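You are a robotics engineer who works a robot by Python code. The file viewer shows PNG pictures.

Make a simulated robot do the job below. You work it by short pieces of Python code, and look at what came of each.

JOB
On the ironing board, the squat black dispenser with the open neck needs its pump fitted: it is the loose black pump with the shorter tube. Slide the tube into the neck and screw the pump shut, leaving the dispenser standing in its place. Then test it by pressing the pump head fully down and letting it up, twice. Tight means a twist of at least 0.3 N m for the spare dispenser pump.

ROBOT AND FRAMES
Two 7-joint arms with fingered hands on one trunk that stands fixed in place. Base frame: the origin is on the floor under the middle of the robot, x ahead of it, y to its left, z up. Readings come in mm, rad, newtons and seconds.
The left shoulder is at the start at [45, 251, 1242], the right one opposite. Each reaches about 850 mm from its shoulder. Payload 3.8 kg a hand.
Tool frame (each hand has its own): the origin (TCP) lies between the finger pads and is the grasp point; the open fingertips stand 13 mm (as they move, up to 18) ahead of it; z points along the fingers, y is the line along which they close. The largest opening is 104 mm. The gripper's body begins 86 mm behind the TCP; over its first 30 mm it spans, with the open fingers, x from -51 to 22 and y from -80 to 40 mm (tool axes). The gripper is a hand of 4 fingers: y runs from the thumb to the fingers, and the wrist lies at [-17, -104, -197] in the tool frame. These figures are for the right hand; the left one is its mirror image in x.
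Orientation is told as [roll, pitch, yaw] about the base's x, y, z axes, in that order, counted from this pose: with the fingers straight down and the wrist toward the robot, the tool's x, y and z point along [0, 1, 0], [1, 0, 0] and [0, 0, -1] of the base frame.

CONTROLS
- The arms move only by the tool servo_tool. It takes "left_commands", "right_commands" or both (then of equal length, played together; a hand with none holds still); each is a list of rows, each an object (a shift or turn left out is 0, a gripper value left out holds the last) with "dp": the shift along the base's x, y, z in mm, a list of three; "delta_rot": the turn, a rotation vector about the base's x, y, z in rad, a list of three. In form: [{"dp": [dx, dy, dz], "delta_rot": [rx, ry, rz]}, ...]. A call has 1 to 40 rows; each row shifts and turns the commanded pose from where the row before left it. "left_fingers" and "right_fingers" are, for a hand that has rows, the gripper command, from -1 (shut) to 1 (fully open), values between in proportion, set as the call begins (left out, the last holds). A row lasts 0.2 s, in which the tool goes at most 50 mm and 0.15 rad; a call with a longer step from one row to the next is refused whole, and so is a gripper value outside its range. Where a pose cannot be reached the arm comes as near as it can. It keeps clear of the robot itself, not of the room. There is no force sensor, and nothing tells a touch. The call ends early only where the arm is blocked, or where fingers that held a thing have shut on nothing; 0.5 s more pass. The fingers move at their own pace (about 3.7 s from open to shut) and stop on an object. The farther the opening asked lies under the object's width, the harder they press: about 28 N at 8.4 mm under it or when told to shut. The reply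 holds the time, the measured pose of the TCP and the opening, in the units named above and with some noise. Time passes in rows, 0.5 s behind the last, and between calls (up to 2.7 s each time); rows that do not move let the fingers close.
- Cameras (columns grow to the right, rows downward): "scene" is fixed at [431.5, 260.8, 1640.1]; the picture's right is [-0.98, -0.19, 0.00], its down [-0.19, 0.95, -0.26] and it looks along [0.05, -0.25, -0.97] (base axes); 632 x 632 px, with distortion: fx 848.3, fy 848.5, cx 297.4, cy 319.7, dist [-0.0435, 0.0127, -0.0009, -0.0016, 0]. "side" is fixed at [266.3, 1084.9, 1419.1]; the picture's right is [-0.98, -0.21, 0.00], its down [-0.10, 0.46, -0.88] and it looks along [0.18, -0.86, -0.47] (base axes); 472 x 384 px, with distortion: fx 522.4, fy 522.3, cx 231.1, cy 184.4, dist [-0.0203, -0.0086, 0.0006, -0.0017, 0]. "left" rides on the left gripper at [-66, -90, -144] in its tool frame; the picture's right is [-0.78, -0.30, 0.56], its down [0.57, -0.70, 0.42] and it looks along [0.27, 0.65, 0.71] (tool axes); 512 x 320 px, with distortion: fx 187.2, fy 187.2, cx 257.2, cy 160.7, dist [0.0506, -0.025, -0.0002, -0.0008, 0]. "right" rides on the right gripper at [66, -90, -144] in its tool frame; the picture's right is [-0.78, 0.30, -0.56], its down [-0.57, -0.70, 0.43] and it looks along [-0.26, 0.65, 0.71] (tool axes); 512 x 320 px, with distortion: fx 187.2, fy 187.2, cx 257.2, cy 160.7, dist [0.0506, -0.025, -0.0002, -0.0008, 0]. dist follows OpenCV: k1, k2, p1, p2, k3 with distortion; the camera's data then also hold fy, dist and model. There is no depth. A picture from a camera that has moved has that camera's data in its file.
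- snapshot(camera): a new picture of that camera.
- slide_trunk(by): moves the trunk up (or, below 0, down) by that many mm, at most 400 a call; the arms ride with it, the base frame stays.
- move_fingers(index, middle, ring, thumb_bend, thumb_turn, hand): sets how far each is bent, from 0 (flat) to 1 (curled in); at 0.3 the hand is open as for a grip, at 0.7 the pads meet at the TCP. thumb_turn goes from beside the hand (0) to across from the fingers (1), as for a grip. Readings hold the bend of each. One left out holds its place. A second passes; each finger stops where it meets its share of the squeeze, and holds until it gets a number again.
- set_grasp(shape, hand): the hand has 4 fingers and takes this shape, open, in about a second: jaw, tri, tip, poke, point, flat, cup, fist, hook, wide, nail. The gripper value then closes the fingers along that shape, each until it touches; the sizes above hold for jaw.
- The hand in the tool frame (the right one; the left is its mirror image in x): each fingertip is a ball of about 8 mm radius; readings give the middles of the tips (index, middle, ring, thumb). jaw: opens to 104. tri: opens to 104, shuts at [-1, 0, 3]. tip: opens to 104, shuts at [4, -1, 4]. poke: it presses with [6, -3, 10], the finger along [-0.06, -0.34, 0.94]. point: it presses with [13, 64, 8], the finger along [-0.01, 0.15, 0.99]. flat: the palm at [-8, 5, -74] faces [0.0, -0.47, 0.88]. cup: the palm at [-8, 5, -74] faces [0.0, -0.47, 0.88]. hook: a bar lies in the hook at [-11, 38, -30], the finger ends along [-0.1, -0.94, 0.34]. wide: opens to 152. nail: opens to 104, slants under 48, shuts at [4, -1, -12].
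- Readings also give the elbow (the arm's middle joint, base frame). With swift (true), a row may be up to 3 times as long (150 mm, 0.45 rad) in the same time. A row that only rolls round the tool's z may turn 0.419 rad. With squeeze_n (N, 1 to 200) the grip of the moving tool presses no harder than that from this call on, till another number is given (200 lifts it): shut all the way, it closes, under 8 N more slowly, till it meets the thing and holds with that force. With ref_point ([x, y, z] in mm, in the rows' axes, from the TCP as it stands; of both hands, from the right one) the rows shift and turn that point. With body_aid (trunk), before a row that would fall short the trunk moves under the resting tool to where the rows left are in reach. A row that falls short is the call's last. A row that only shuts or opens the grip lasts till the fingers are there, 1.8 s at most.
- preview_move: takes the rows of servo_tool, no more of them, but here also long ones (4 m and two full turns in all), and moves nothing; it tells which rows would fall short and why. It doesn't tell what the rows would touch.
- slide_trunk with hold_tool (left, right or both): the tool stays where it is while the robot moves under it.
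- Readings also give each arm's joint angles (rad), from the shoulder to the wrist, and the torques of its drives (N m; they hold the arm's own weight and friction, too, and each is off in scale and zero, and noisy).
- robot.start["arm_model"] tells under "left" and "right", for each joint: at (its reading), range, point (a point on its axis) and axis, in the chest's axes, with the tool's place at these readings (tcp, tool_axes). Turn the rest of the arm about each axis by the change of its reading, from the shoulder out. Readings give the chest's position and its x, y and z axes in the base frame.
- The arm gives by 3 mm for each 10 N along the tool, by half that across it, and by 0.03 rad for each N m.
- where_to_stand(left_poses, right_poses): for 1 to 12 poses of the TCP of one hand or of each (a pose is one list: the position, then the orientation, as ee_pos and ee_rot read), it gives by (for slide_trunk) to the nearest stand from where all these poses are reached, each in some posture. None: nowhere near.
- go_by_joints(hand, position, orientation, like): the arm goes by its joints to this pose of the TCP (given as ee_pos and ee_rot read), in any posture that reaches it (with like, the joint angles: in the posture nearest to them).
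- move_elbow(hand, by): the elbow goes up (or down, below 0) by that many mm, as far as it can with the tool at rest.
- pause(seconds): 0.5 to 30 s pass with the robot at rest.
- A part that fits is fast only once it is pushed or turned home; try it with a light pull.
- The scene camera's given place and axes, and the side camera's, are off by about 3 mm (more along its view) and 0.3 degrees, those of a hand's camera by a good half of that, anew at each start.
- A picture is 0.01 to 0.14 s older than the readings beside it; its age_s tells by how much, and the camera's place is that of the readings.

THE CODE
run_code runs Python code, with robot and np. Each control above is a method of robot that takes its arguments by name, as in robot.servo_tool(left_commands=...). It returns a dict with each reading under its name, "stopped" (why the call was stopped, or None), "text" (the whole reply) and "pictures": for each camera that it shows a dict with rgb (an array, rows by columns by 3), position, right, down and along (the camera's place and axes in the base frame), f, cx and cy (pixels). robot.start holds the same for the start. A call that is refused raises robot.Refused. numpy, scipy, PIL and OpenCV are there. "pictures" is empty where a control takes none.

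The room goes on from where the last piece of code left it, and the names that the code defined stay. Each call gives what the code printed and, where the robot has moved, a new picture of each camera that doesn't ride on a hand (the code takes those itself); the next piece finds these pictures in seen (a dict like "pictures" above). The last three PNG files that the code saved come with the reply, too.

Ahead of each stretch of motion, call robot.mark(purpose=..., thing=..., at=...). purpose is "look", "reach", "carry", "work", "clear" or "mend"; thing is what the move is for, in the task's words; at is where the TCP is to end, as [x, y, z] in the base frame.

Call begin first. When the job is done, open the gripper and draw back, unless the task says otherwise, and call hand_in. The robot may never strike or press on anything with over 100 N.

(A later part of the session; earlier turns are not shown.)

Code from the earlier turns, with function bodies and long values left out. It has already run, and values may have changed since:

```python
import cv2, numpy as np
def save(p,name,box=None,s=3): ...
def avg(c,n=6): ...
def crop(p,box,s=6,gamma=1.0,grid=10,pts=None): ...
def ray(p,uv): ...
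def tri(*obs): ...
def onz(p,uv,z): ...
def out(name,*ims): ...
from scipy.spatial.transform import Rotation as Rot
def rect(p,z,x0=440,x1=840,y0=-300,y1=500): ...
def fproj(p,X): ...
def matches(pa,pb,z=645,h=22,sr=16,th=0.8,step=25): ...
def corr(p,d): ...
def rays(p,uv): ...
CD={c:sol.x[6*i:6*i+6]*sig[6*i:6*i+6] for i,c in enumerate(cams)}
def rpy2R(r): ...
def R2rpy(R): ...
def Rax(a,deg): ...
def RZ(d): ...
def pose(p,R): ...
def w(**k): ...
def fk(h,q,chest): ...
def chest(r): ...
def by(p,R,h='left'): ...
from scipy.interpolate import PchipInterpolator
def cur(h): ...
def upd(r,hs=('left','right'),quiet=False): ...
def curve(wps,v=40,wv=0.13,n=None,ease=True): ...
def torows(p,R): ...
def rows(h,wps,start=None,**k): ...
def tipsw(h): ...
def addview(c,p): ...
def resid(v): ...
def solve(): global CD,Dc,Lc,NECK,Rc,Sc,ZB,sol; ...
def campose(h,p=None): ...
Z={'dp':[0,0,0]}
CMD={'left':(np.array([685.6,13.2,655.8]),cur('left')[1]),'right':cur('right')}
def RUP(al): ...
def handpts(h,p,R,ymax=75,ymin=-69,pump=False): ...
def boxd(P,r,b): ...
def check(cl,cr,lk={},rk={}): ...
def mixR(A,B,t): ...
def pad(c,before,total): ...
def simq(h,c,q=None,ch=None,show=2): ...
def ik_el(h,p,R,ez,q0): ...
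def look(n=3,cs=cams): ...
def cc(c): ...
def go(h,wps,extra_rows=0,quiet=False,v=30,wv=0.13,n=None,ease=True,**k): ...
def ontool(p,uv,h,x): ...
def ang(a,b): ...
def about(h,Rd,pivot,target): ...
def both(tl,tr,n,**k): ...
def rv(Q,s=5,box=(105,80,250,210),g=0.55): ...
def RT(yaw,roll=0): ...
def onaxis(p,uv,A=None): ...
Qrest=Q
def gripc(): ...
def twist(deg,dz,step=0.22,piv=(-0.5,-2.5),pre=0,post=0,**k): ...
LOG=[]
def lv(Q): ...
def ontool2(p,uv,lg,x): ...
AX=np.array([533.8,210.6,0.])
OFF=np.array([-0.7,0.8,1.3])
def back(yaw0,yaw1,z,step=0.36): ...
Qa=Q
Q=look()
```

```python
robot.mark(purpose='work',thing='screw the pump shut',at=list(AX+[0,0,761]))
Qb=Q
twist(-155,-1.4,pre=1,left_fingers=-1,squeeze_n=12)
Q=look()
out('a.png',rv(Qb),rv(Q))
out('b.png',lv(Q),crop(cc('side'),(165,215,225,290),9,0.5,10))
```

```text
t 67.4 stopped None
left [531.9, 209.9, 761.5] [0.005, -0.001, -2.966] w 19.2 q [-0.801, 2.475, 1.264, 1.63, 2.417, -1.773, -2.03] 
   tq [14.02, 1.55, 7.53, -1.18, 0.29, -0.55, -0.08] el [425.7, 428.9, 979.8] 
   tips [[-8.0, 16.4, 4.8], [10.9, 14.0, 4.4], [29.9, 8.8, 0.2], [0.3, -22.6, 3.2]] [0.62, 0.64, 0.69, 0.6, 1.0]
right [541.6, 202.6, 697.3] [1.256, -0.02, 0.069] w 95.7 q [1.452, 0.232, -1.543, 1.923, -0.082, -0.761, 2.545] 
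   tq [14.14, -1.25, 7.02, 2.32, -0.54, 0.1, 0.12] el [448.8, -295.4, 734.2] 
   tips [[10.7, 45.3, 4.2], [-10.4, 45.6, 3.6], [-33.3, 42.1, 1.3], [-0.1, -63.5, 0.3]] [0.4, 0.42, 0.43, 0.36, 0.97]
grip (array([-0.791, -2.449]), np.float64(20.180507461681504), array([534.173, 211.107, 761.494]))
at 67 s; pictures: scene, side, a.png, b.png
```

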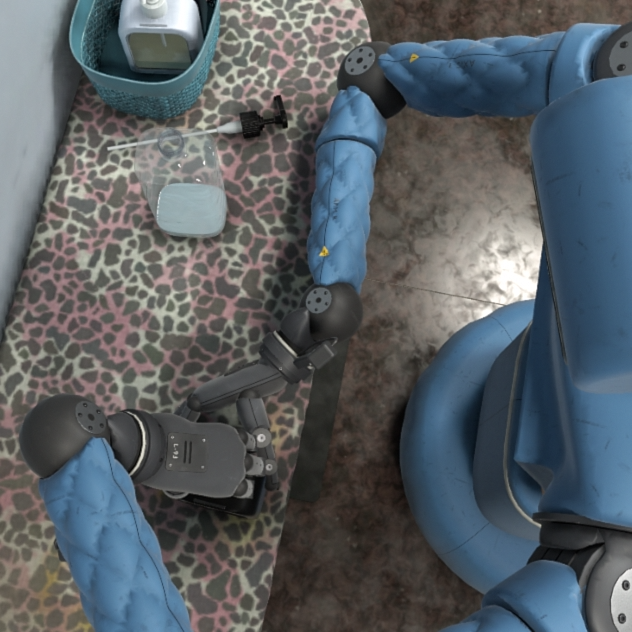

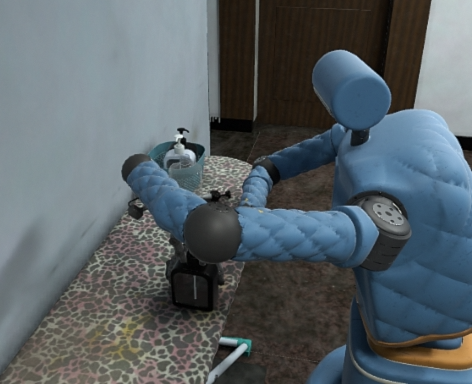

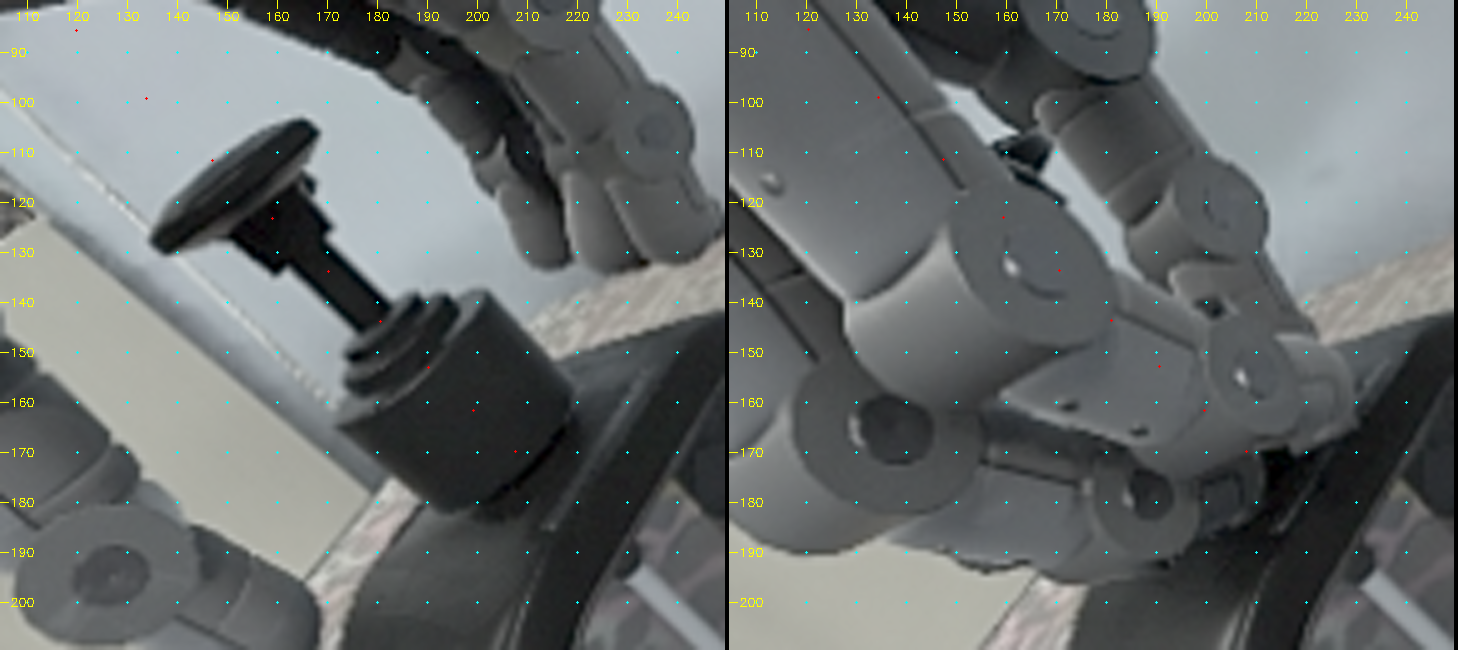

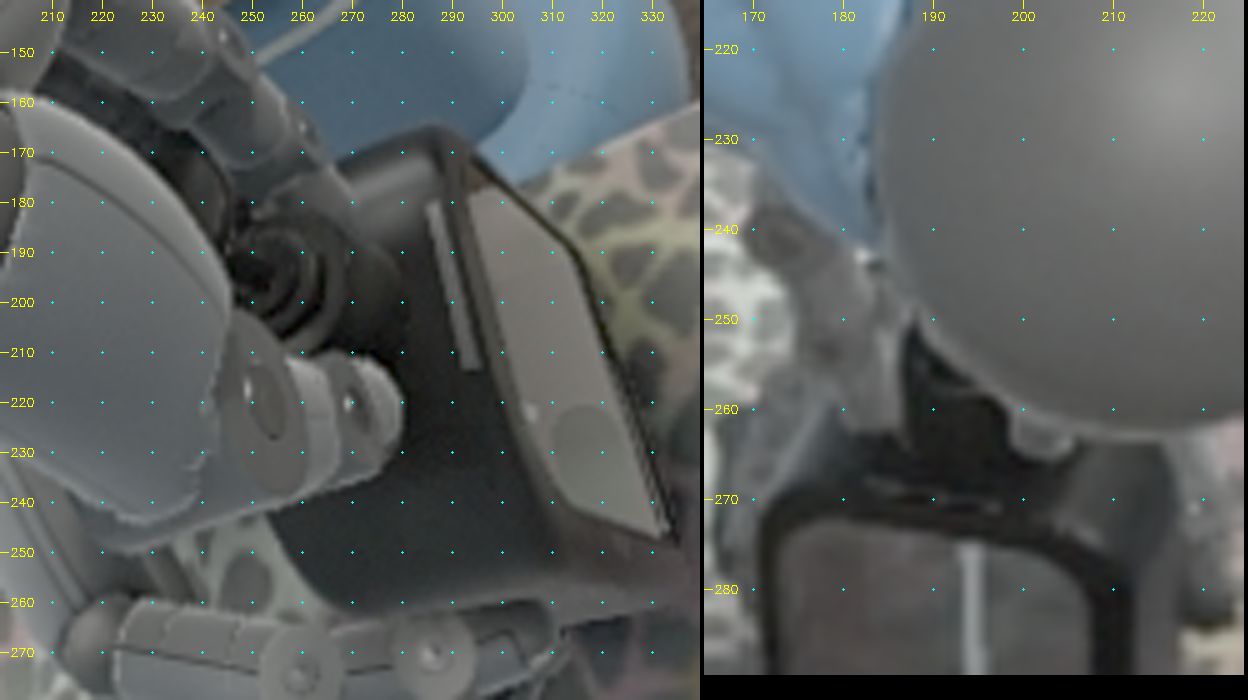

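```python
robot.mark(purpose='reach',thing='pump collar, next screwing stroke',at=list(AX+[0,0,761]))
back(-170,30,760)
Q=look()
out('a.png',rv(Qrest),rv(Q))
out('b.png',lv(Q),crop(cc('side'),(165,215,225,290),9,0.5,10))
```

```text
t 71.8 stopped None
left [536.7, 213.1, 760.3] [0.006, 0.004, 0.53] w 76.8 q [-0.351, 2.433, 0.963, 2.393, 1.381, -1.447, 2.105] 
   tq [11.04, 3.07, 6.42, -2.3, -0.61, -0.25, -0.11] el [363.0, 440.5, 1071.6] 
   tips [[-11.2, 45.1, 4.1], [11.4, 45.4, 3.8], [33.8, 45.0, -0.2], [0.9, -45.9, 3.0]] [0.41, 0.41, 0.41, 0.4, 0.99]
at 72 s; pictures: scene, side, a.png, b.png
```

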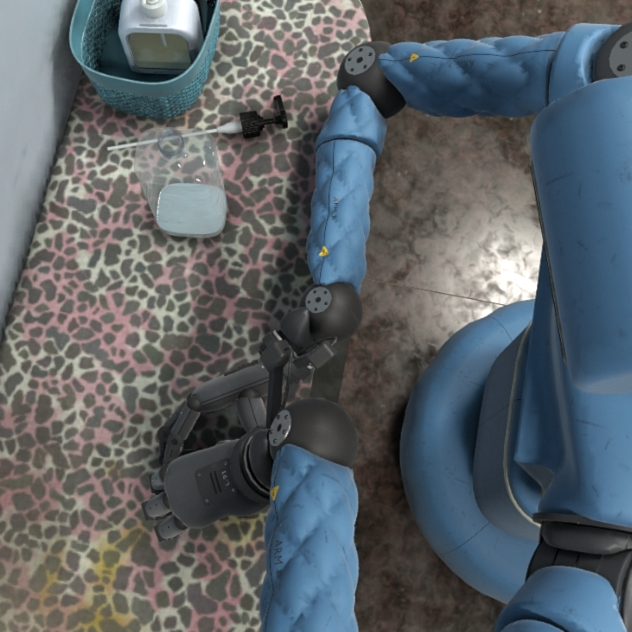

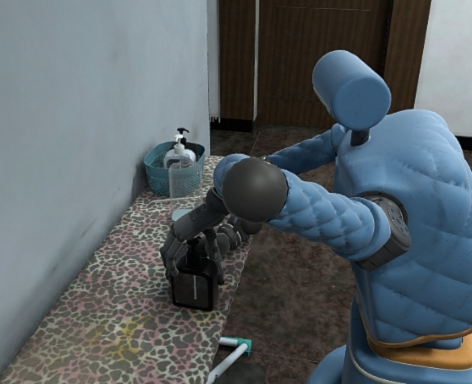

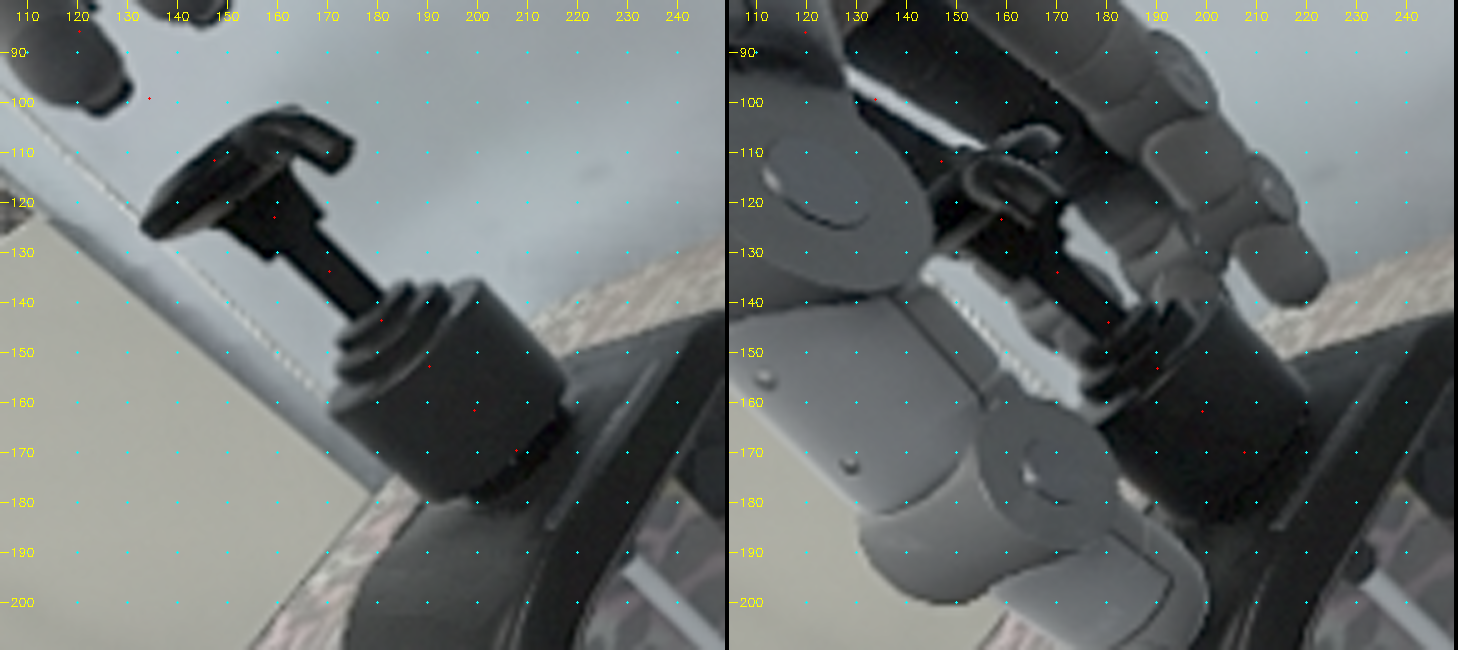

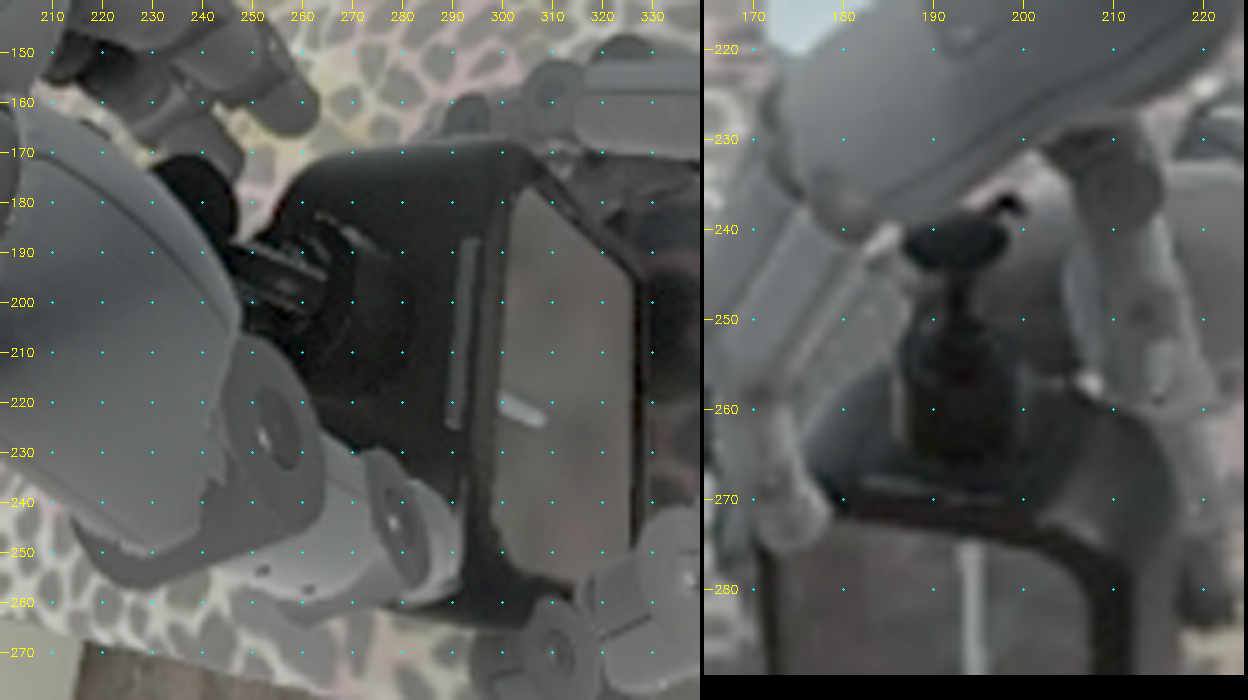

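```python
robot.mark(purpose='work',thing='screw the pump shut',at=list(AX+[0,0,760]))
Qb=Q
twist(-85,-0.7,pre=1,left_fingers=-1,squeeze_n=12)
Q=look()
out('a.png',rv(Qb),rv(Q))
out('b.png',lv(Qb),lv(Q))
```

```text
t 76.2 stopped None
left [536.5, 209.0, 760.3] [0.005, 0.001, -0.954] w 15.2 q [-0.414, 1.998, 0.942, 2.238, 1.801, -0.803, 0.044] 
   tq [8.88, 5.32, 7.56, -1.12, 0.33, 0.18, -0.16] el [296.9, 532.9, 989.7] 
   tips [[-8.0, 15.2, 5.0], [11.1, 13.4, 5.1], [30.0, 5.7, 0.6], [0.4, -24.5, 3.0]] [0.63, 0.66, 0.7, 0.6, 1.0]
right [541.0, 202.3, 698.2] [1.255, -0.021, 0.068] w 95.7 q [1.45, 0.232, -1.543, 1.922, -0.082, -0.759, 2.545] 
   tq [14.83, -1.3, 7.39, 1.23, -0.7, -0.16, 0.11] el [444.7, -296.1, 735.1] 
   tips [[10.7, 45.3, 4.2], [-10.4, 45.6, 3.6], [-33.3, 42.1, 1.3], [-0.1, -63.5, 0.3]] [0.4, 0.42, 0.43, 0.36, 0.97]
grip (array([-0.163, -3.881]), np.float64(20.627162049779386), array([534.122, 212.071, 760.303]))
at 76 s; pictures: scene, side, a.png, b.png
```

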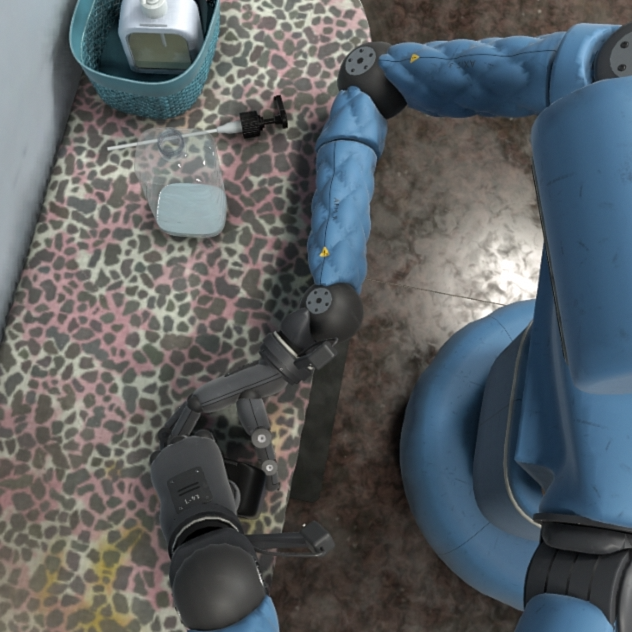

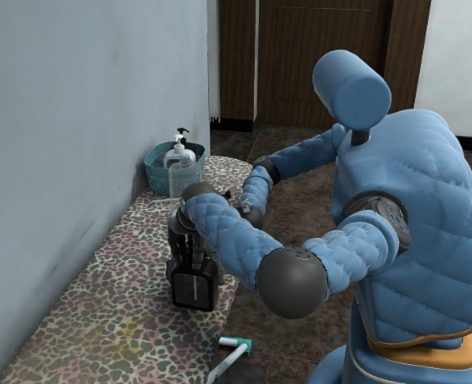

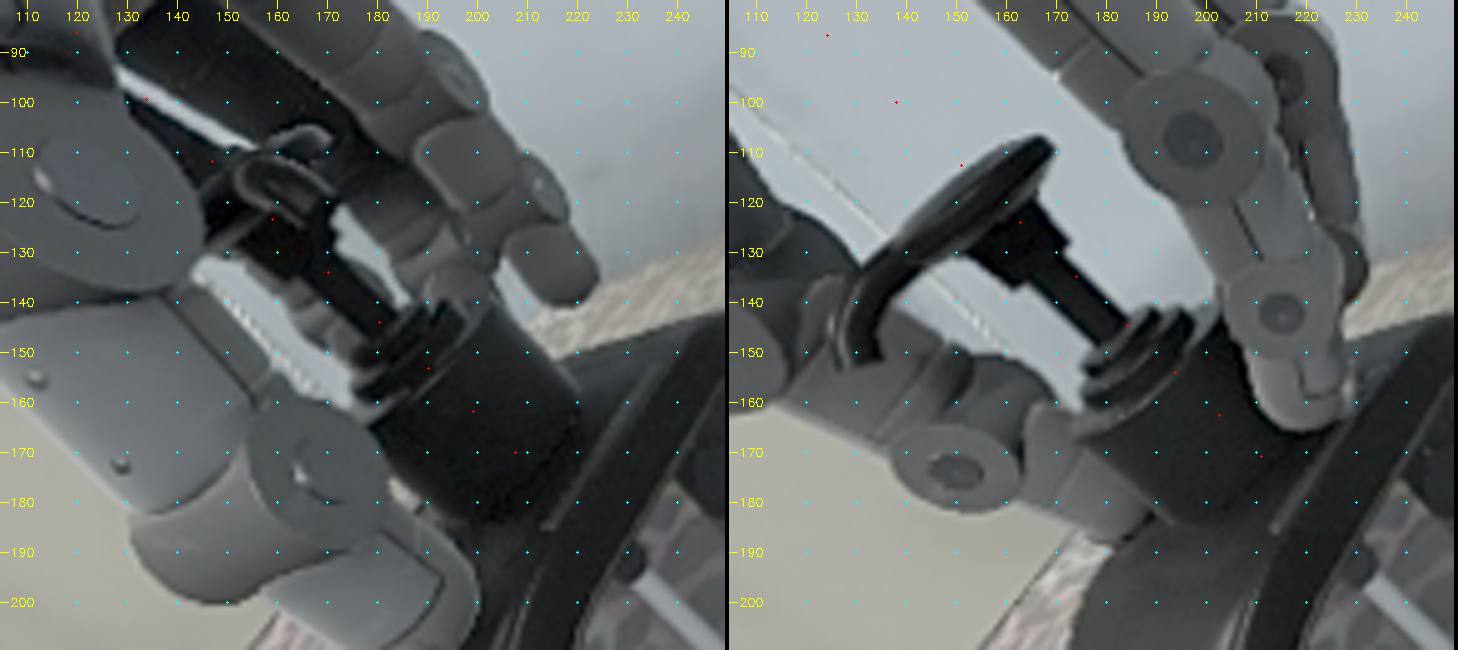

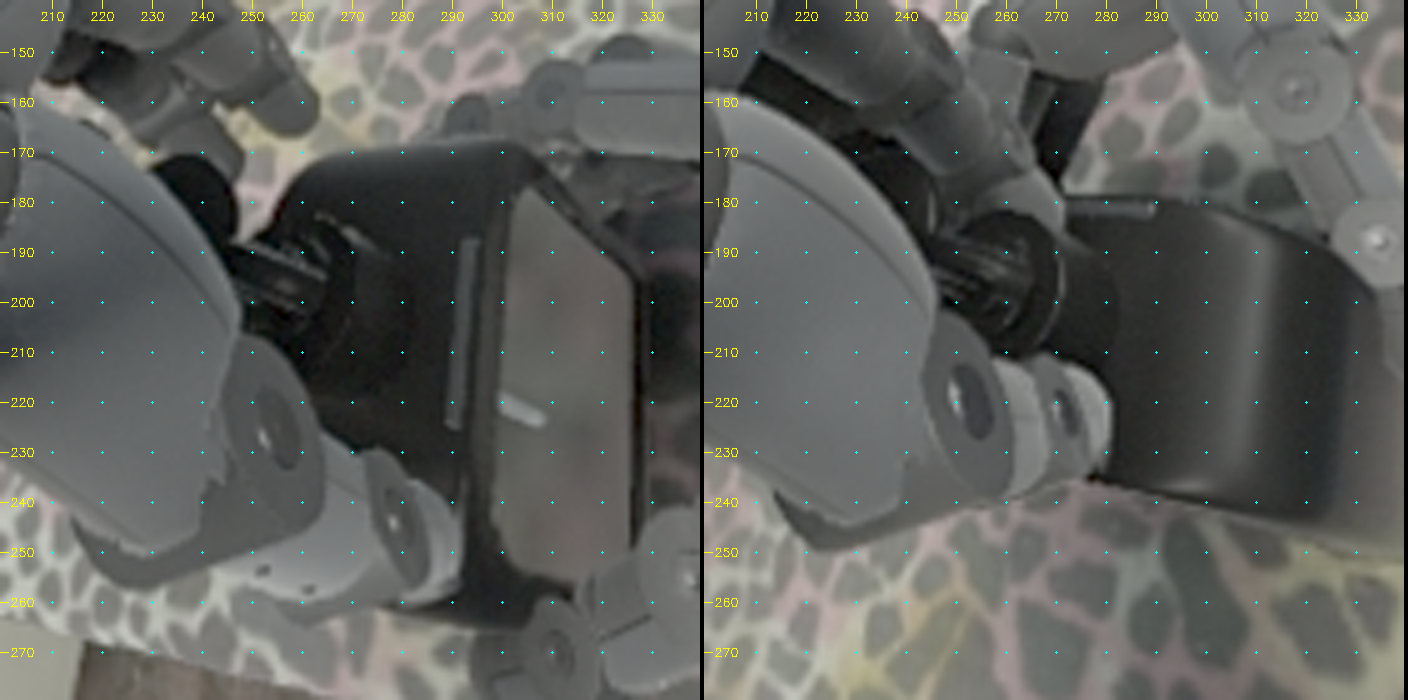

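```python
Qb=Q
twist(-60,-0.5,step=0.18)
Q=look(5)
def lv(Q): return crop(Q['left'],(225,160,305,230),9,0.4,10)
out('a.png',rv(Qb),rv(Q))
out('b.png',lv(Qb),lv(Q))
```

```text
t 78.0 stopped None
left [534.4, 206.8, 760.0] [-0.001, -0.004, -2.002] w 14.9 q [-0.73, 2.197, 1.213, 1.827, 2.424, -1.278, -1.29] 
   tq [12.88, 2.89, 8.54, -1.28, 0.46, -0.38, -0.1] el [367.3, 496.0, 974.5] 
   tips [[-8.0, 15.2, 5.0], [11.2, 11.9, 4.8], [30.0, 5.7, 0.6], [0.4, -24.5, 3.0]] [0.63, 0.66, 0.7, 0.6, 1.0]
right [540.9, 202.4, 697.9] [1.257, -0.02, 0.065] w 95.7 q [1.452, 0.23, -1.541, 1.923, -0.082, -0.766, 2.545] 
   tq [14.21, -1.41, 6.84, 2.39, -0.6, 0.02, 0.02] el [449.4, -294.4, 732.0] 
   tips [[10.7, 45.3, 4.2], [-10.4, 45.6, 3.6], [-33.3, 42.1, 1.3], [-0.1, -63.5, 0.3]] [0.4, 0.42, 0.43, 0.36, 0.97]
grip (array([-1.442, -4.151]), np.float64(20.43207481141145), array([534.825, 211.174, 759.985]))
at 78 s; pictures: scene, side, a.png, b.png
```

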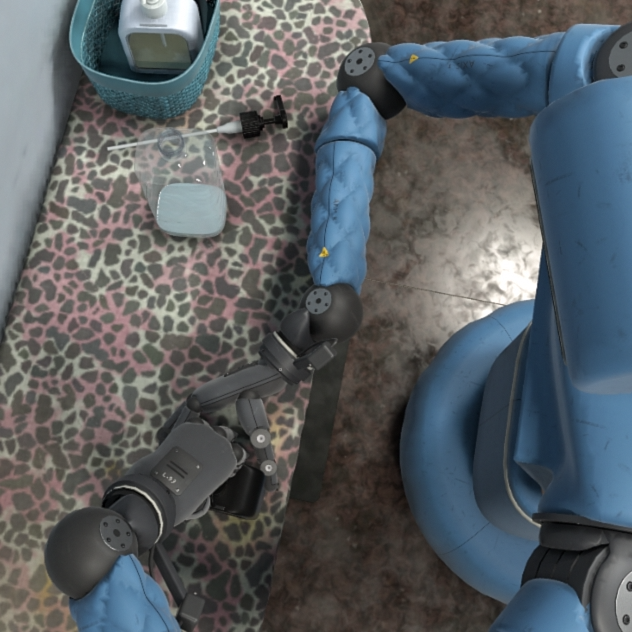

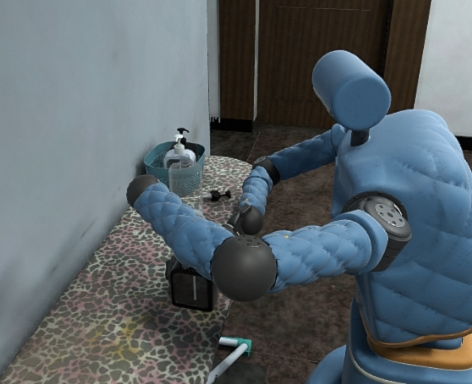

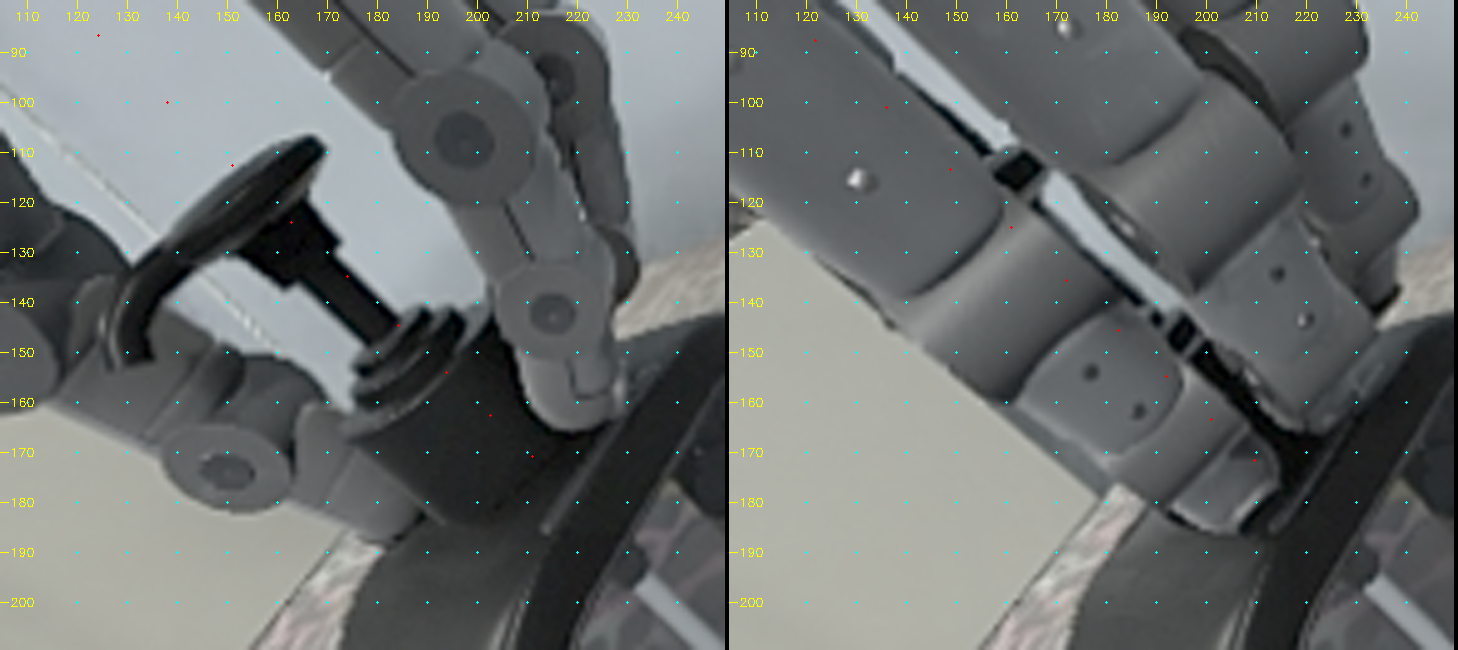

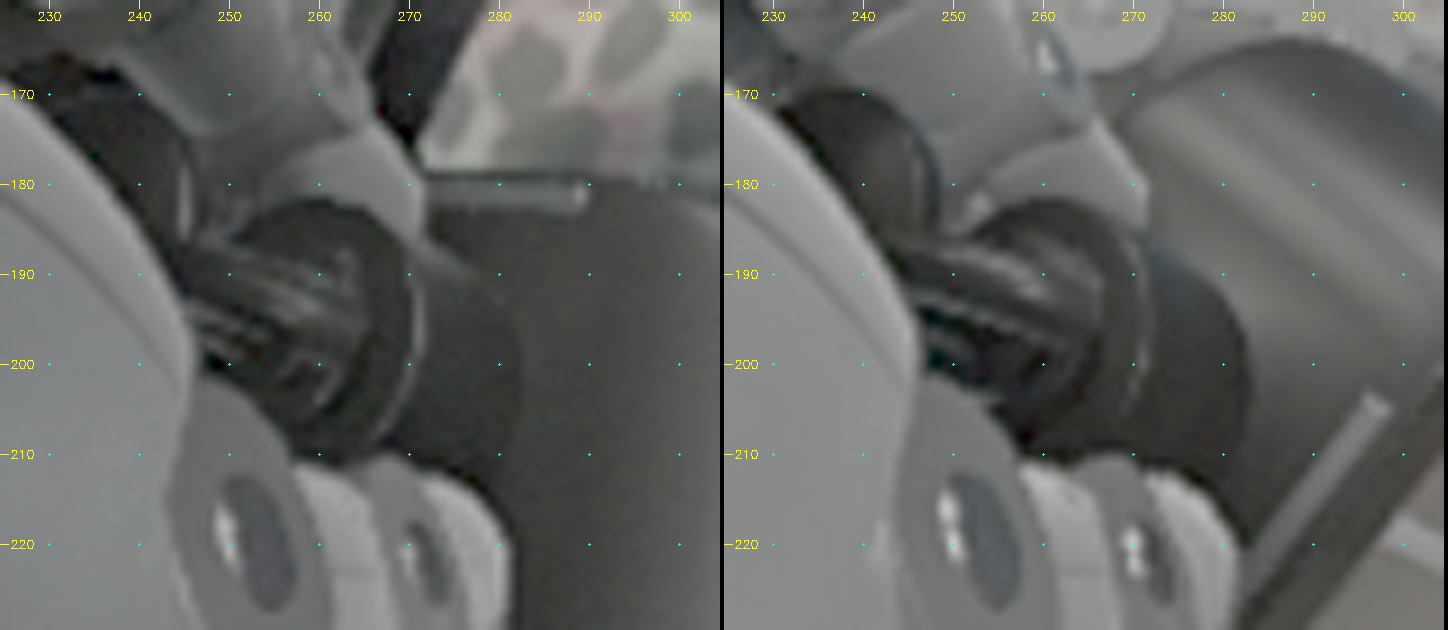

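```python
Qb=Q
twist(-55,-0.5,step=0.18,piv=(-1,-3.5))
Q=look(5)
out('a.png',rv(Qb),rv(Q))
out('b.png',lv(Qb),lv(Q))
```

```text
t 79.9 stopped None
left [529.3, 211.2, 761.3] [0.003, -0.003, -2.959] w 15.0 q [-0.812, 2.461, 1.283, 1.641, 2.41, -1.777, -2.011] 
   tq [13.53, 3.85, 7.63, -0.46, 0.35, 1.23, -0.6] el [425.0, 427.9, 978.0] 
   tips [[-7.8, 17.8, 4.7], [11.4, 10.4, 4.2], [30.0, 5.7, 0.6], [0.0, -23.4, 3.0]] [0.62, 0.67, 0.7, 0.6, 1.0]
right [547.1, 197.6, 697.2] [1.254, -0.018, 0.053] w 79.5 q [1.452, 0.239, -1.538, 1.925, -0.08, -0.77, 2.546] 
   tq [13.04, -5.61, 5.12, 6.44, -0.38, 1.58, -0.04] el [448.3, -298.1, 734.1] 
   tips [[11.0, 41.5, 6.6], [-11.1, 37.6, 1.8], [-33.1, 35.2, 1.1], [-2.9, -52.3, 3.1]] [0.43, 0.49, 0.49, 0.37, 0.99]
grip (array([-4.778, -2.966]), np.float64(20.984940863909404), array([531.349, 216.437, 761.277]))
at 80 s; pictures: scene, side, a.png, b.png
```

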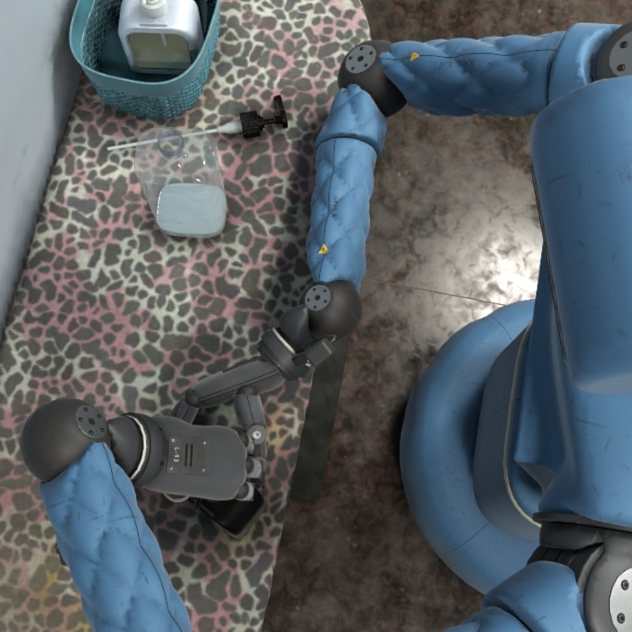

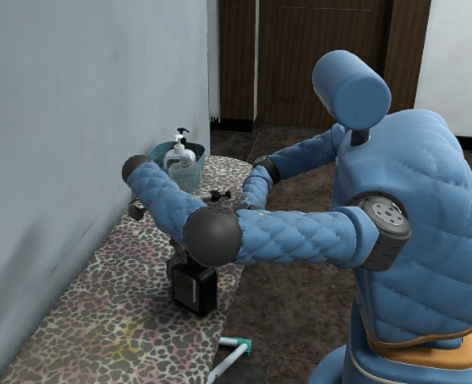

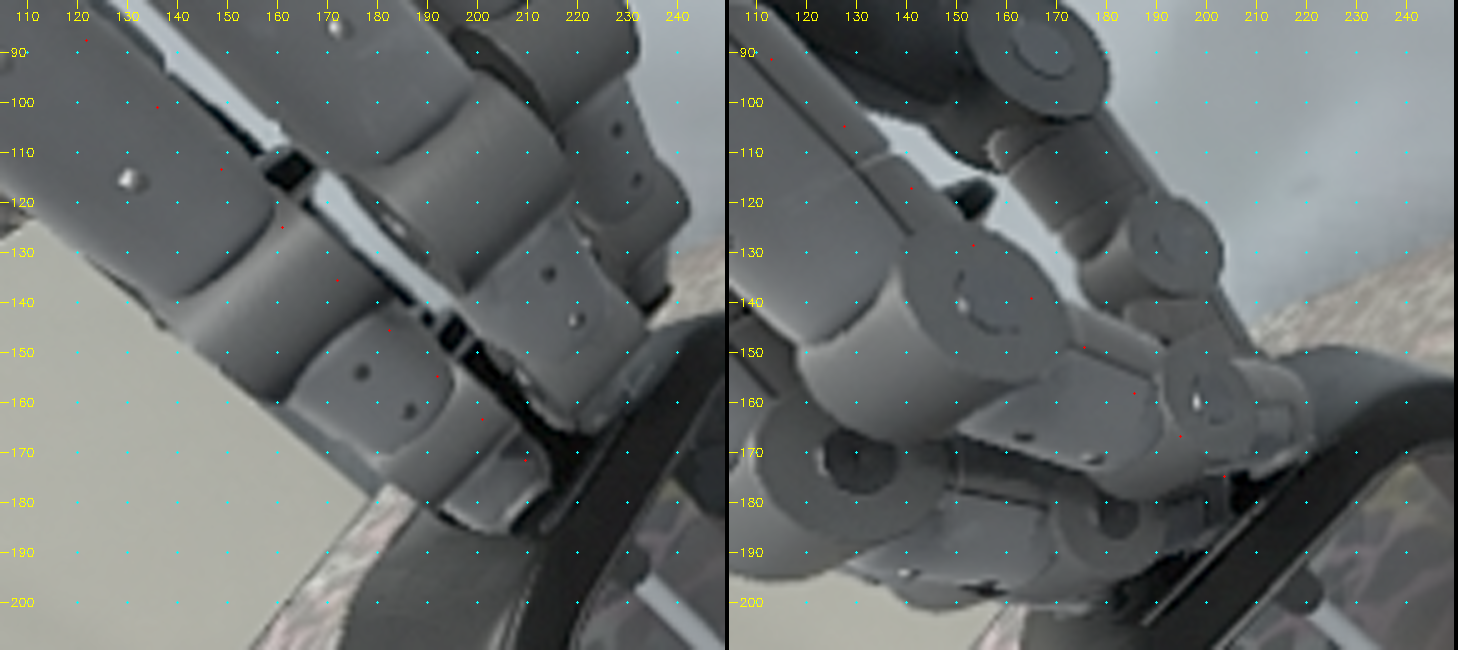

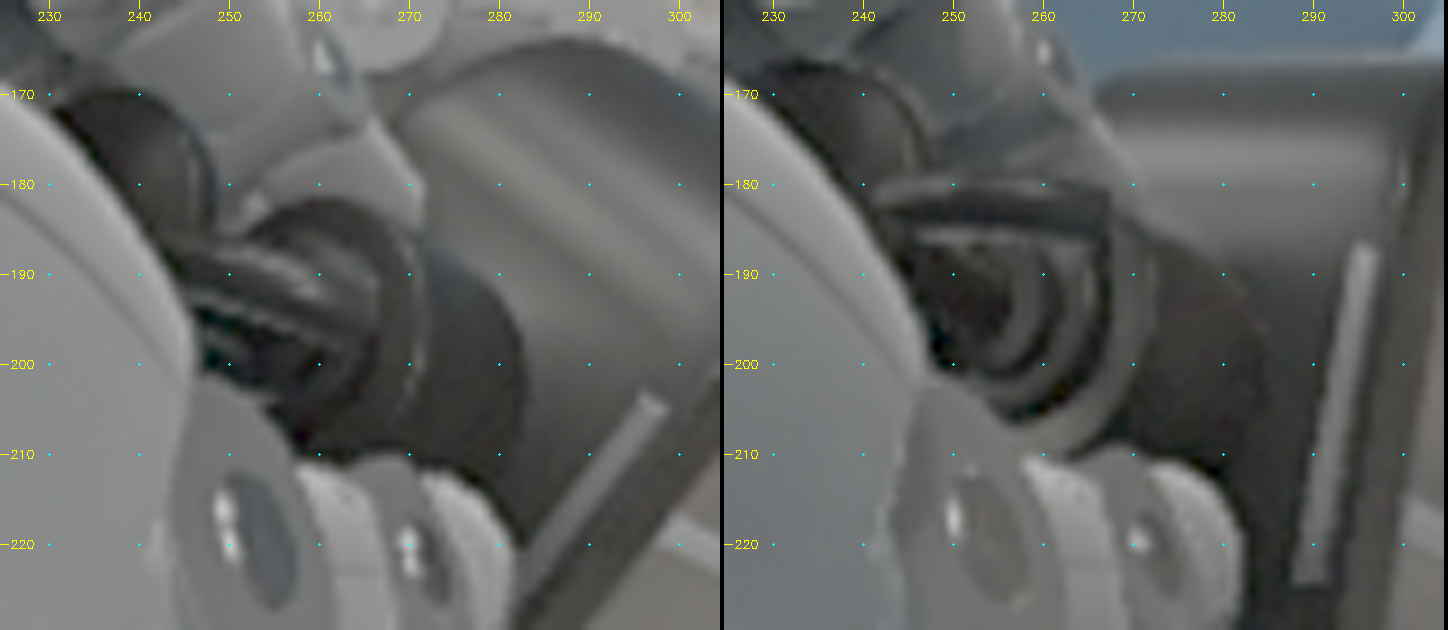

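```python
SG=np.array([.45,.45,.35,.35,.09,.09,.045])
def wrench(h,lg,base,pt):
    p,R,pts,ax=fk(h,lg[h+'_joint angles'],chest(lg));pts=pts+(np.array(lg[h+'_ee_pos'])-p)
    J=np.hstack([np.cross(ax,(pt-pts)/1000),ax]);d=np.array(lg[h+'_joint torques'])-base
    A=J/SG[:,None];x=np.linalg.lstsq(A,d/SG,rcond=None)[0];return x.round(2),np.sqrt(np.diag(np.linalg.inv(A.T@A))).round(2)
pt=np.array([531.5,214.5,757])
for b in (LOG[1],LOG[2]): print('L',wrench('left',LOG[-1],np.array(b['left_joint torques']),pt))
RB=np.mean([[14.01,-2.41,6.64,2.66,-0.55,0.32,0.04],[14.75,-1.9,6.75,2.84,-0.56,0.34,0.1],[14.07,-2.17,7.01,2.52,-0.67,0.45,0.09]],0)
for l in LOG: print('R',wrench('right',l,RB,pt))
out('a.png',crop(cc('left'),(160,110,400,320),5,0.55,20))
out('b.png',crop(cc('right'),(110,90,330,320),4,0.55,20),crop(cc('side'),(155,235,235,325),7,0.5,10))
out('c.png',crop(cc('scene'),(140,390,300,560),6,0.5,10))
```

```text
L (array([ 2.15, -5.91, -6.9 ,  0.18, -0.31, -0.34]), array([1.95, 1.07, 0.76, 0.22, 0.39, 0.12]))
L (array([-0.03, -6.78, -4.63, -0.03, -0.61, -0.16]), array([1.95, 1.07, 0.76, 0.22, 0.39, 0.12]))
R (array([ 1.83,  1.32, -3.19,  0.53, -0.28, -0.2 ]), array([1.14, 1.69, 1.  , 0.28, 0.13, 0.26]))
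R (array([ 1.75,  1.13, -1.96,  0.38, -0.12,  0.21]), array([1.14, 1.69, 1.  , 0.28, 0.13, 0.26]))
R (array([ 0.42, -1.8 ,  0.08, -0.16,  0.06, -0.01]), array([1.14, 1.69, 1.  , 0.28, 0.13, 0.26]))
R (array([ 3.33,  1.38, -0.4 ,  0.03, -0.15,  0.04]), array([1.14, 1.69, 1.  , 0.28, 0.13, 0.26]))
R (array([-0.16, -1.43,  0.14, -0.27,  0.01, -0.2 ]), array([1.14, 1.69, 1.  , 0.28, 0.13, 0.26]))
R (array([-9.34,  0.33,  1.2 , -0.09,  0.37, -0.75]), array([1.14, 1.68, 1.  , 0.28, 0.13, 0.26]))
at 80 s; pictures: a.png, b.png, c.png
```

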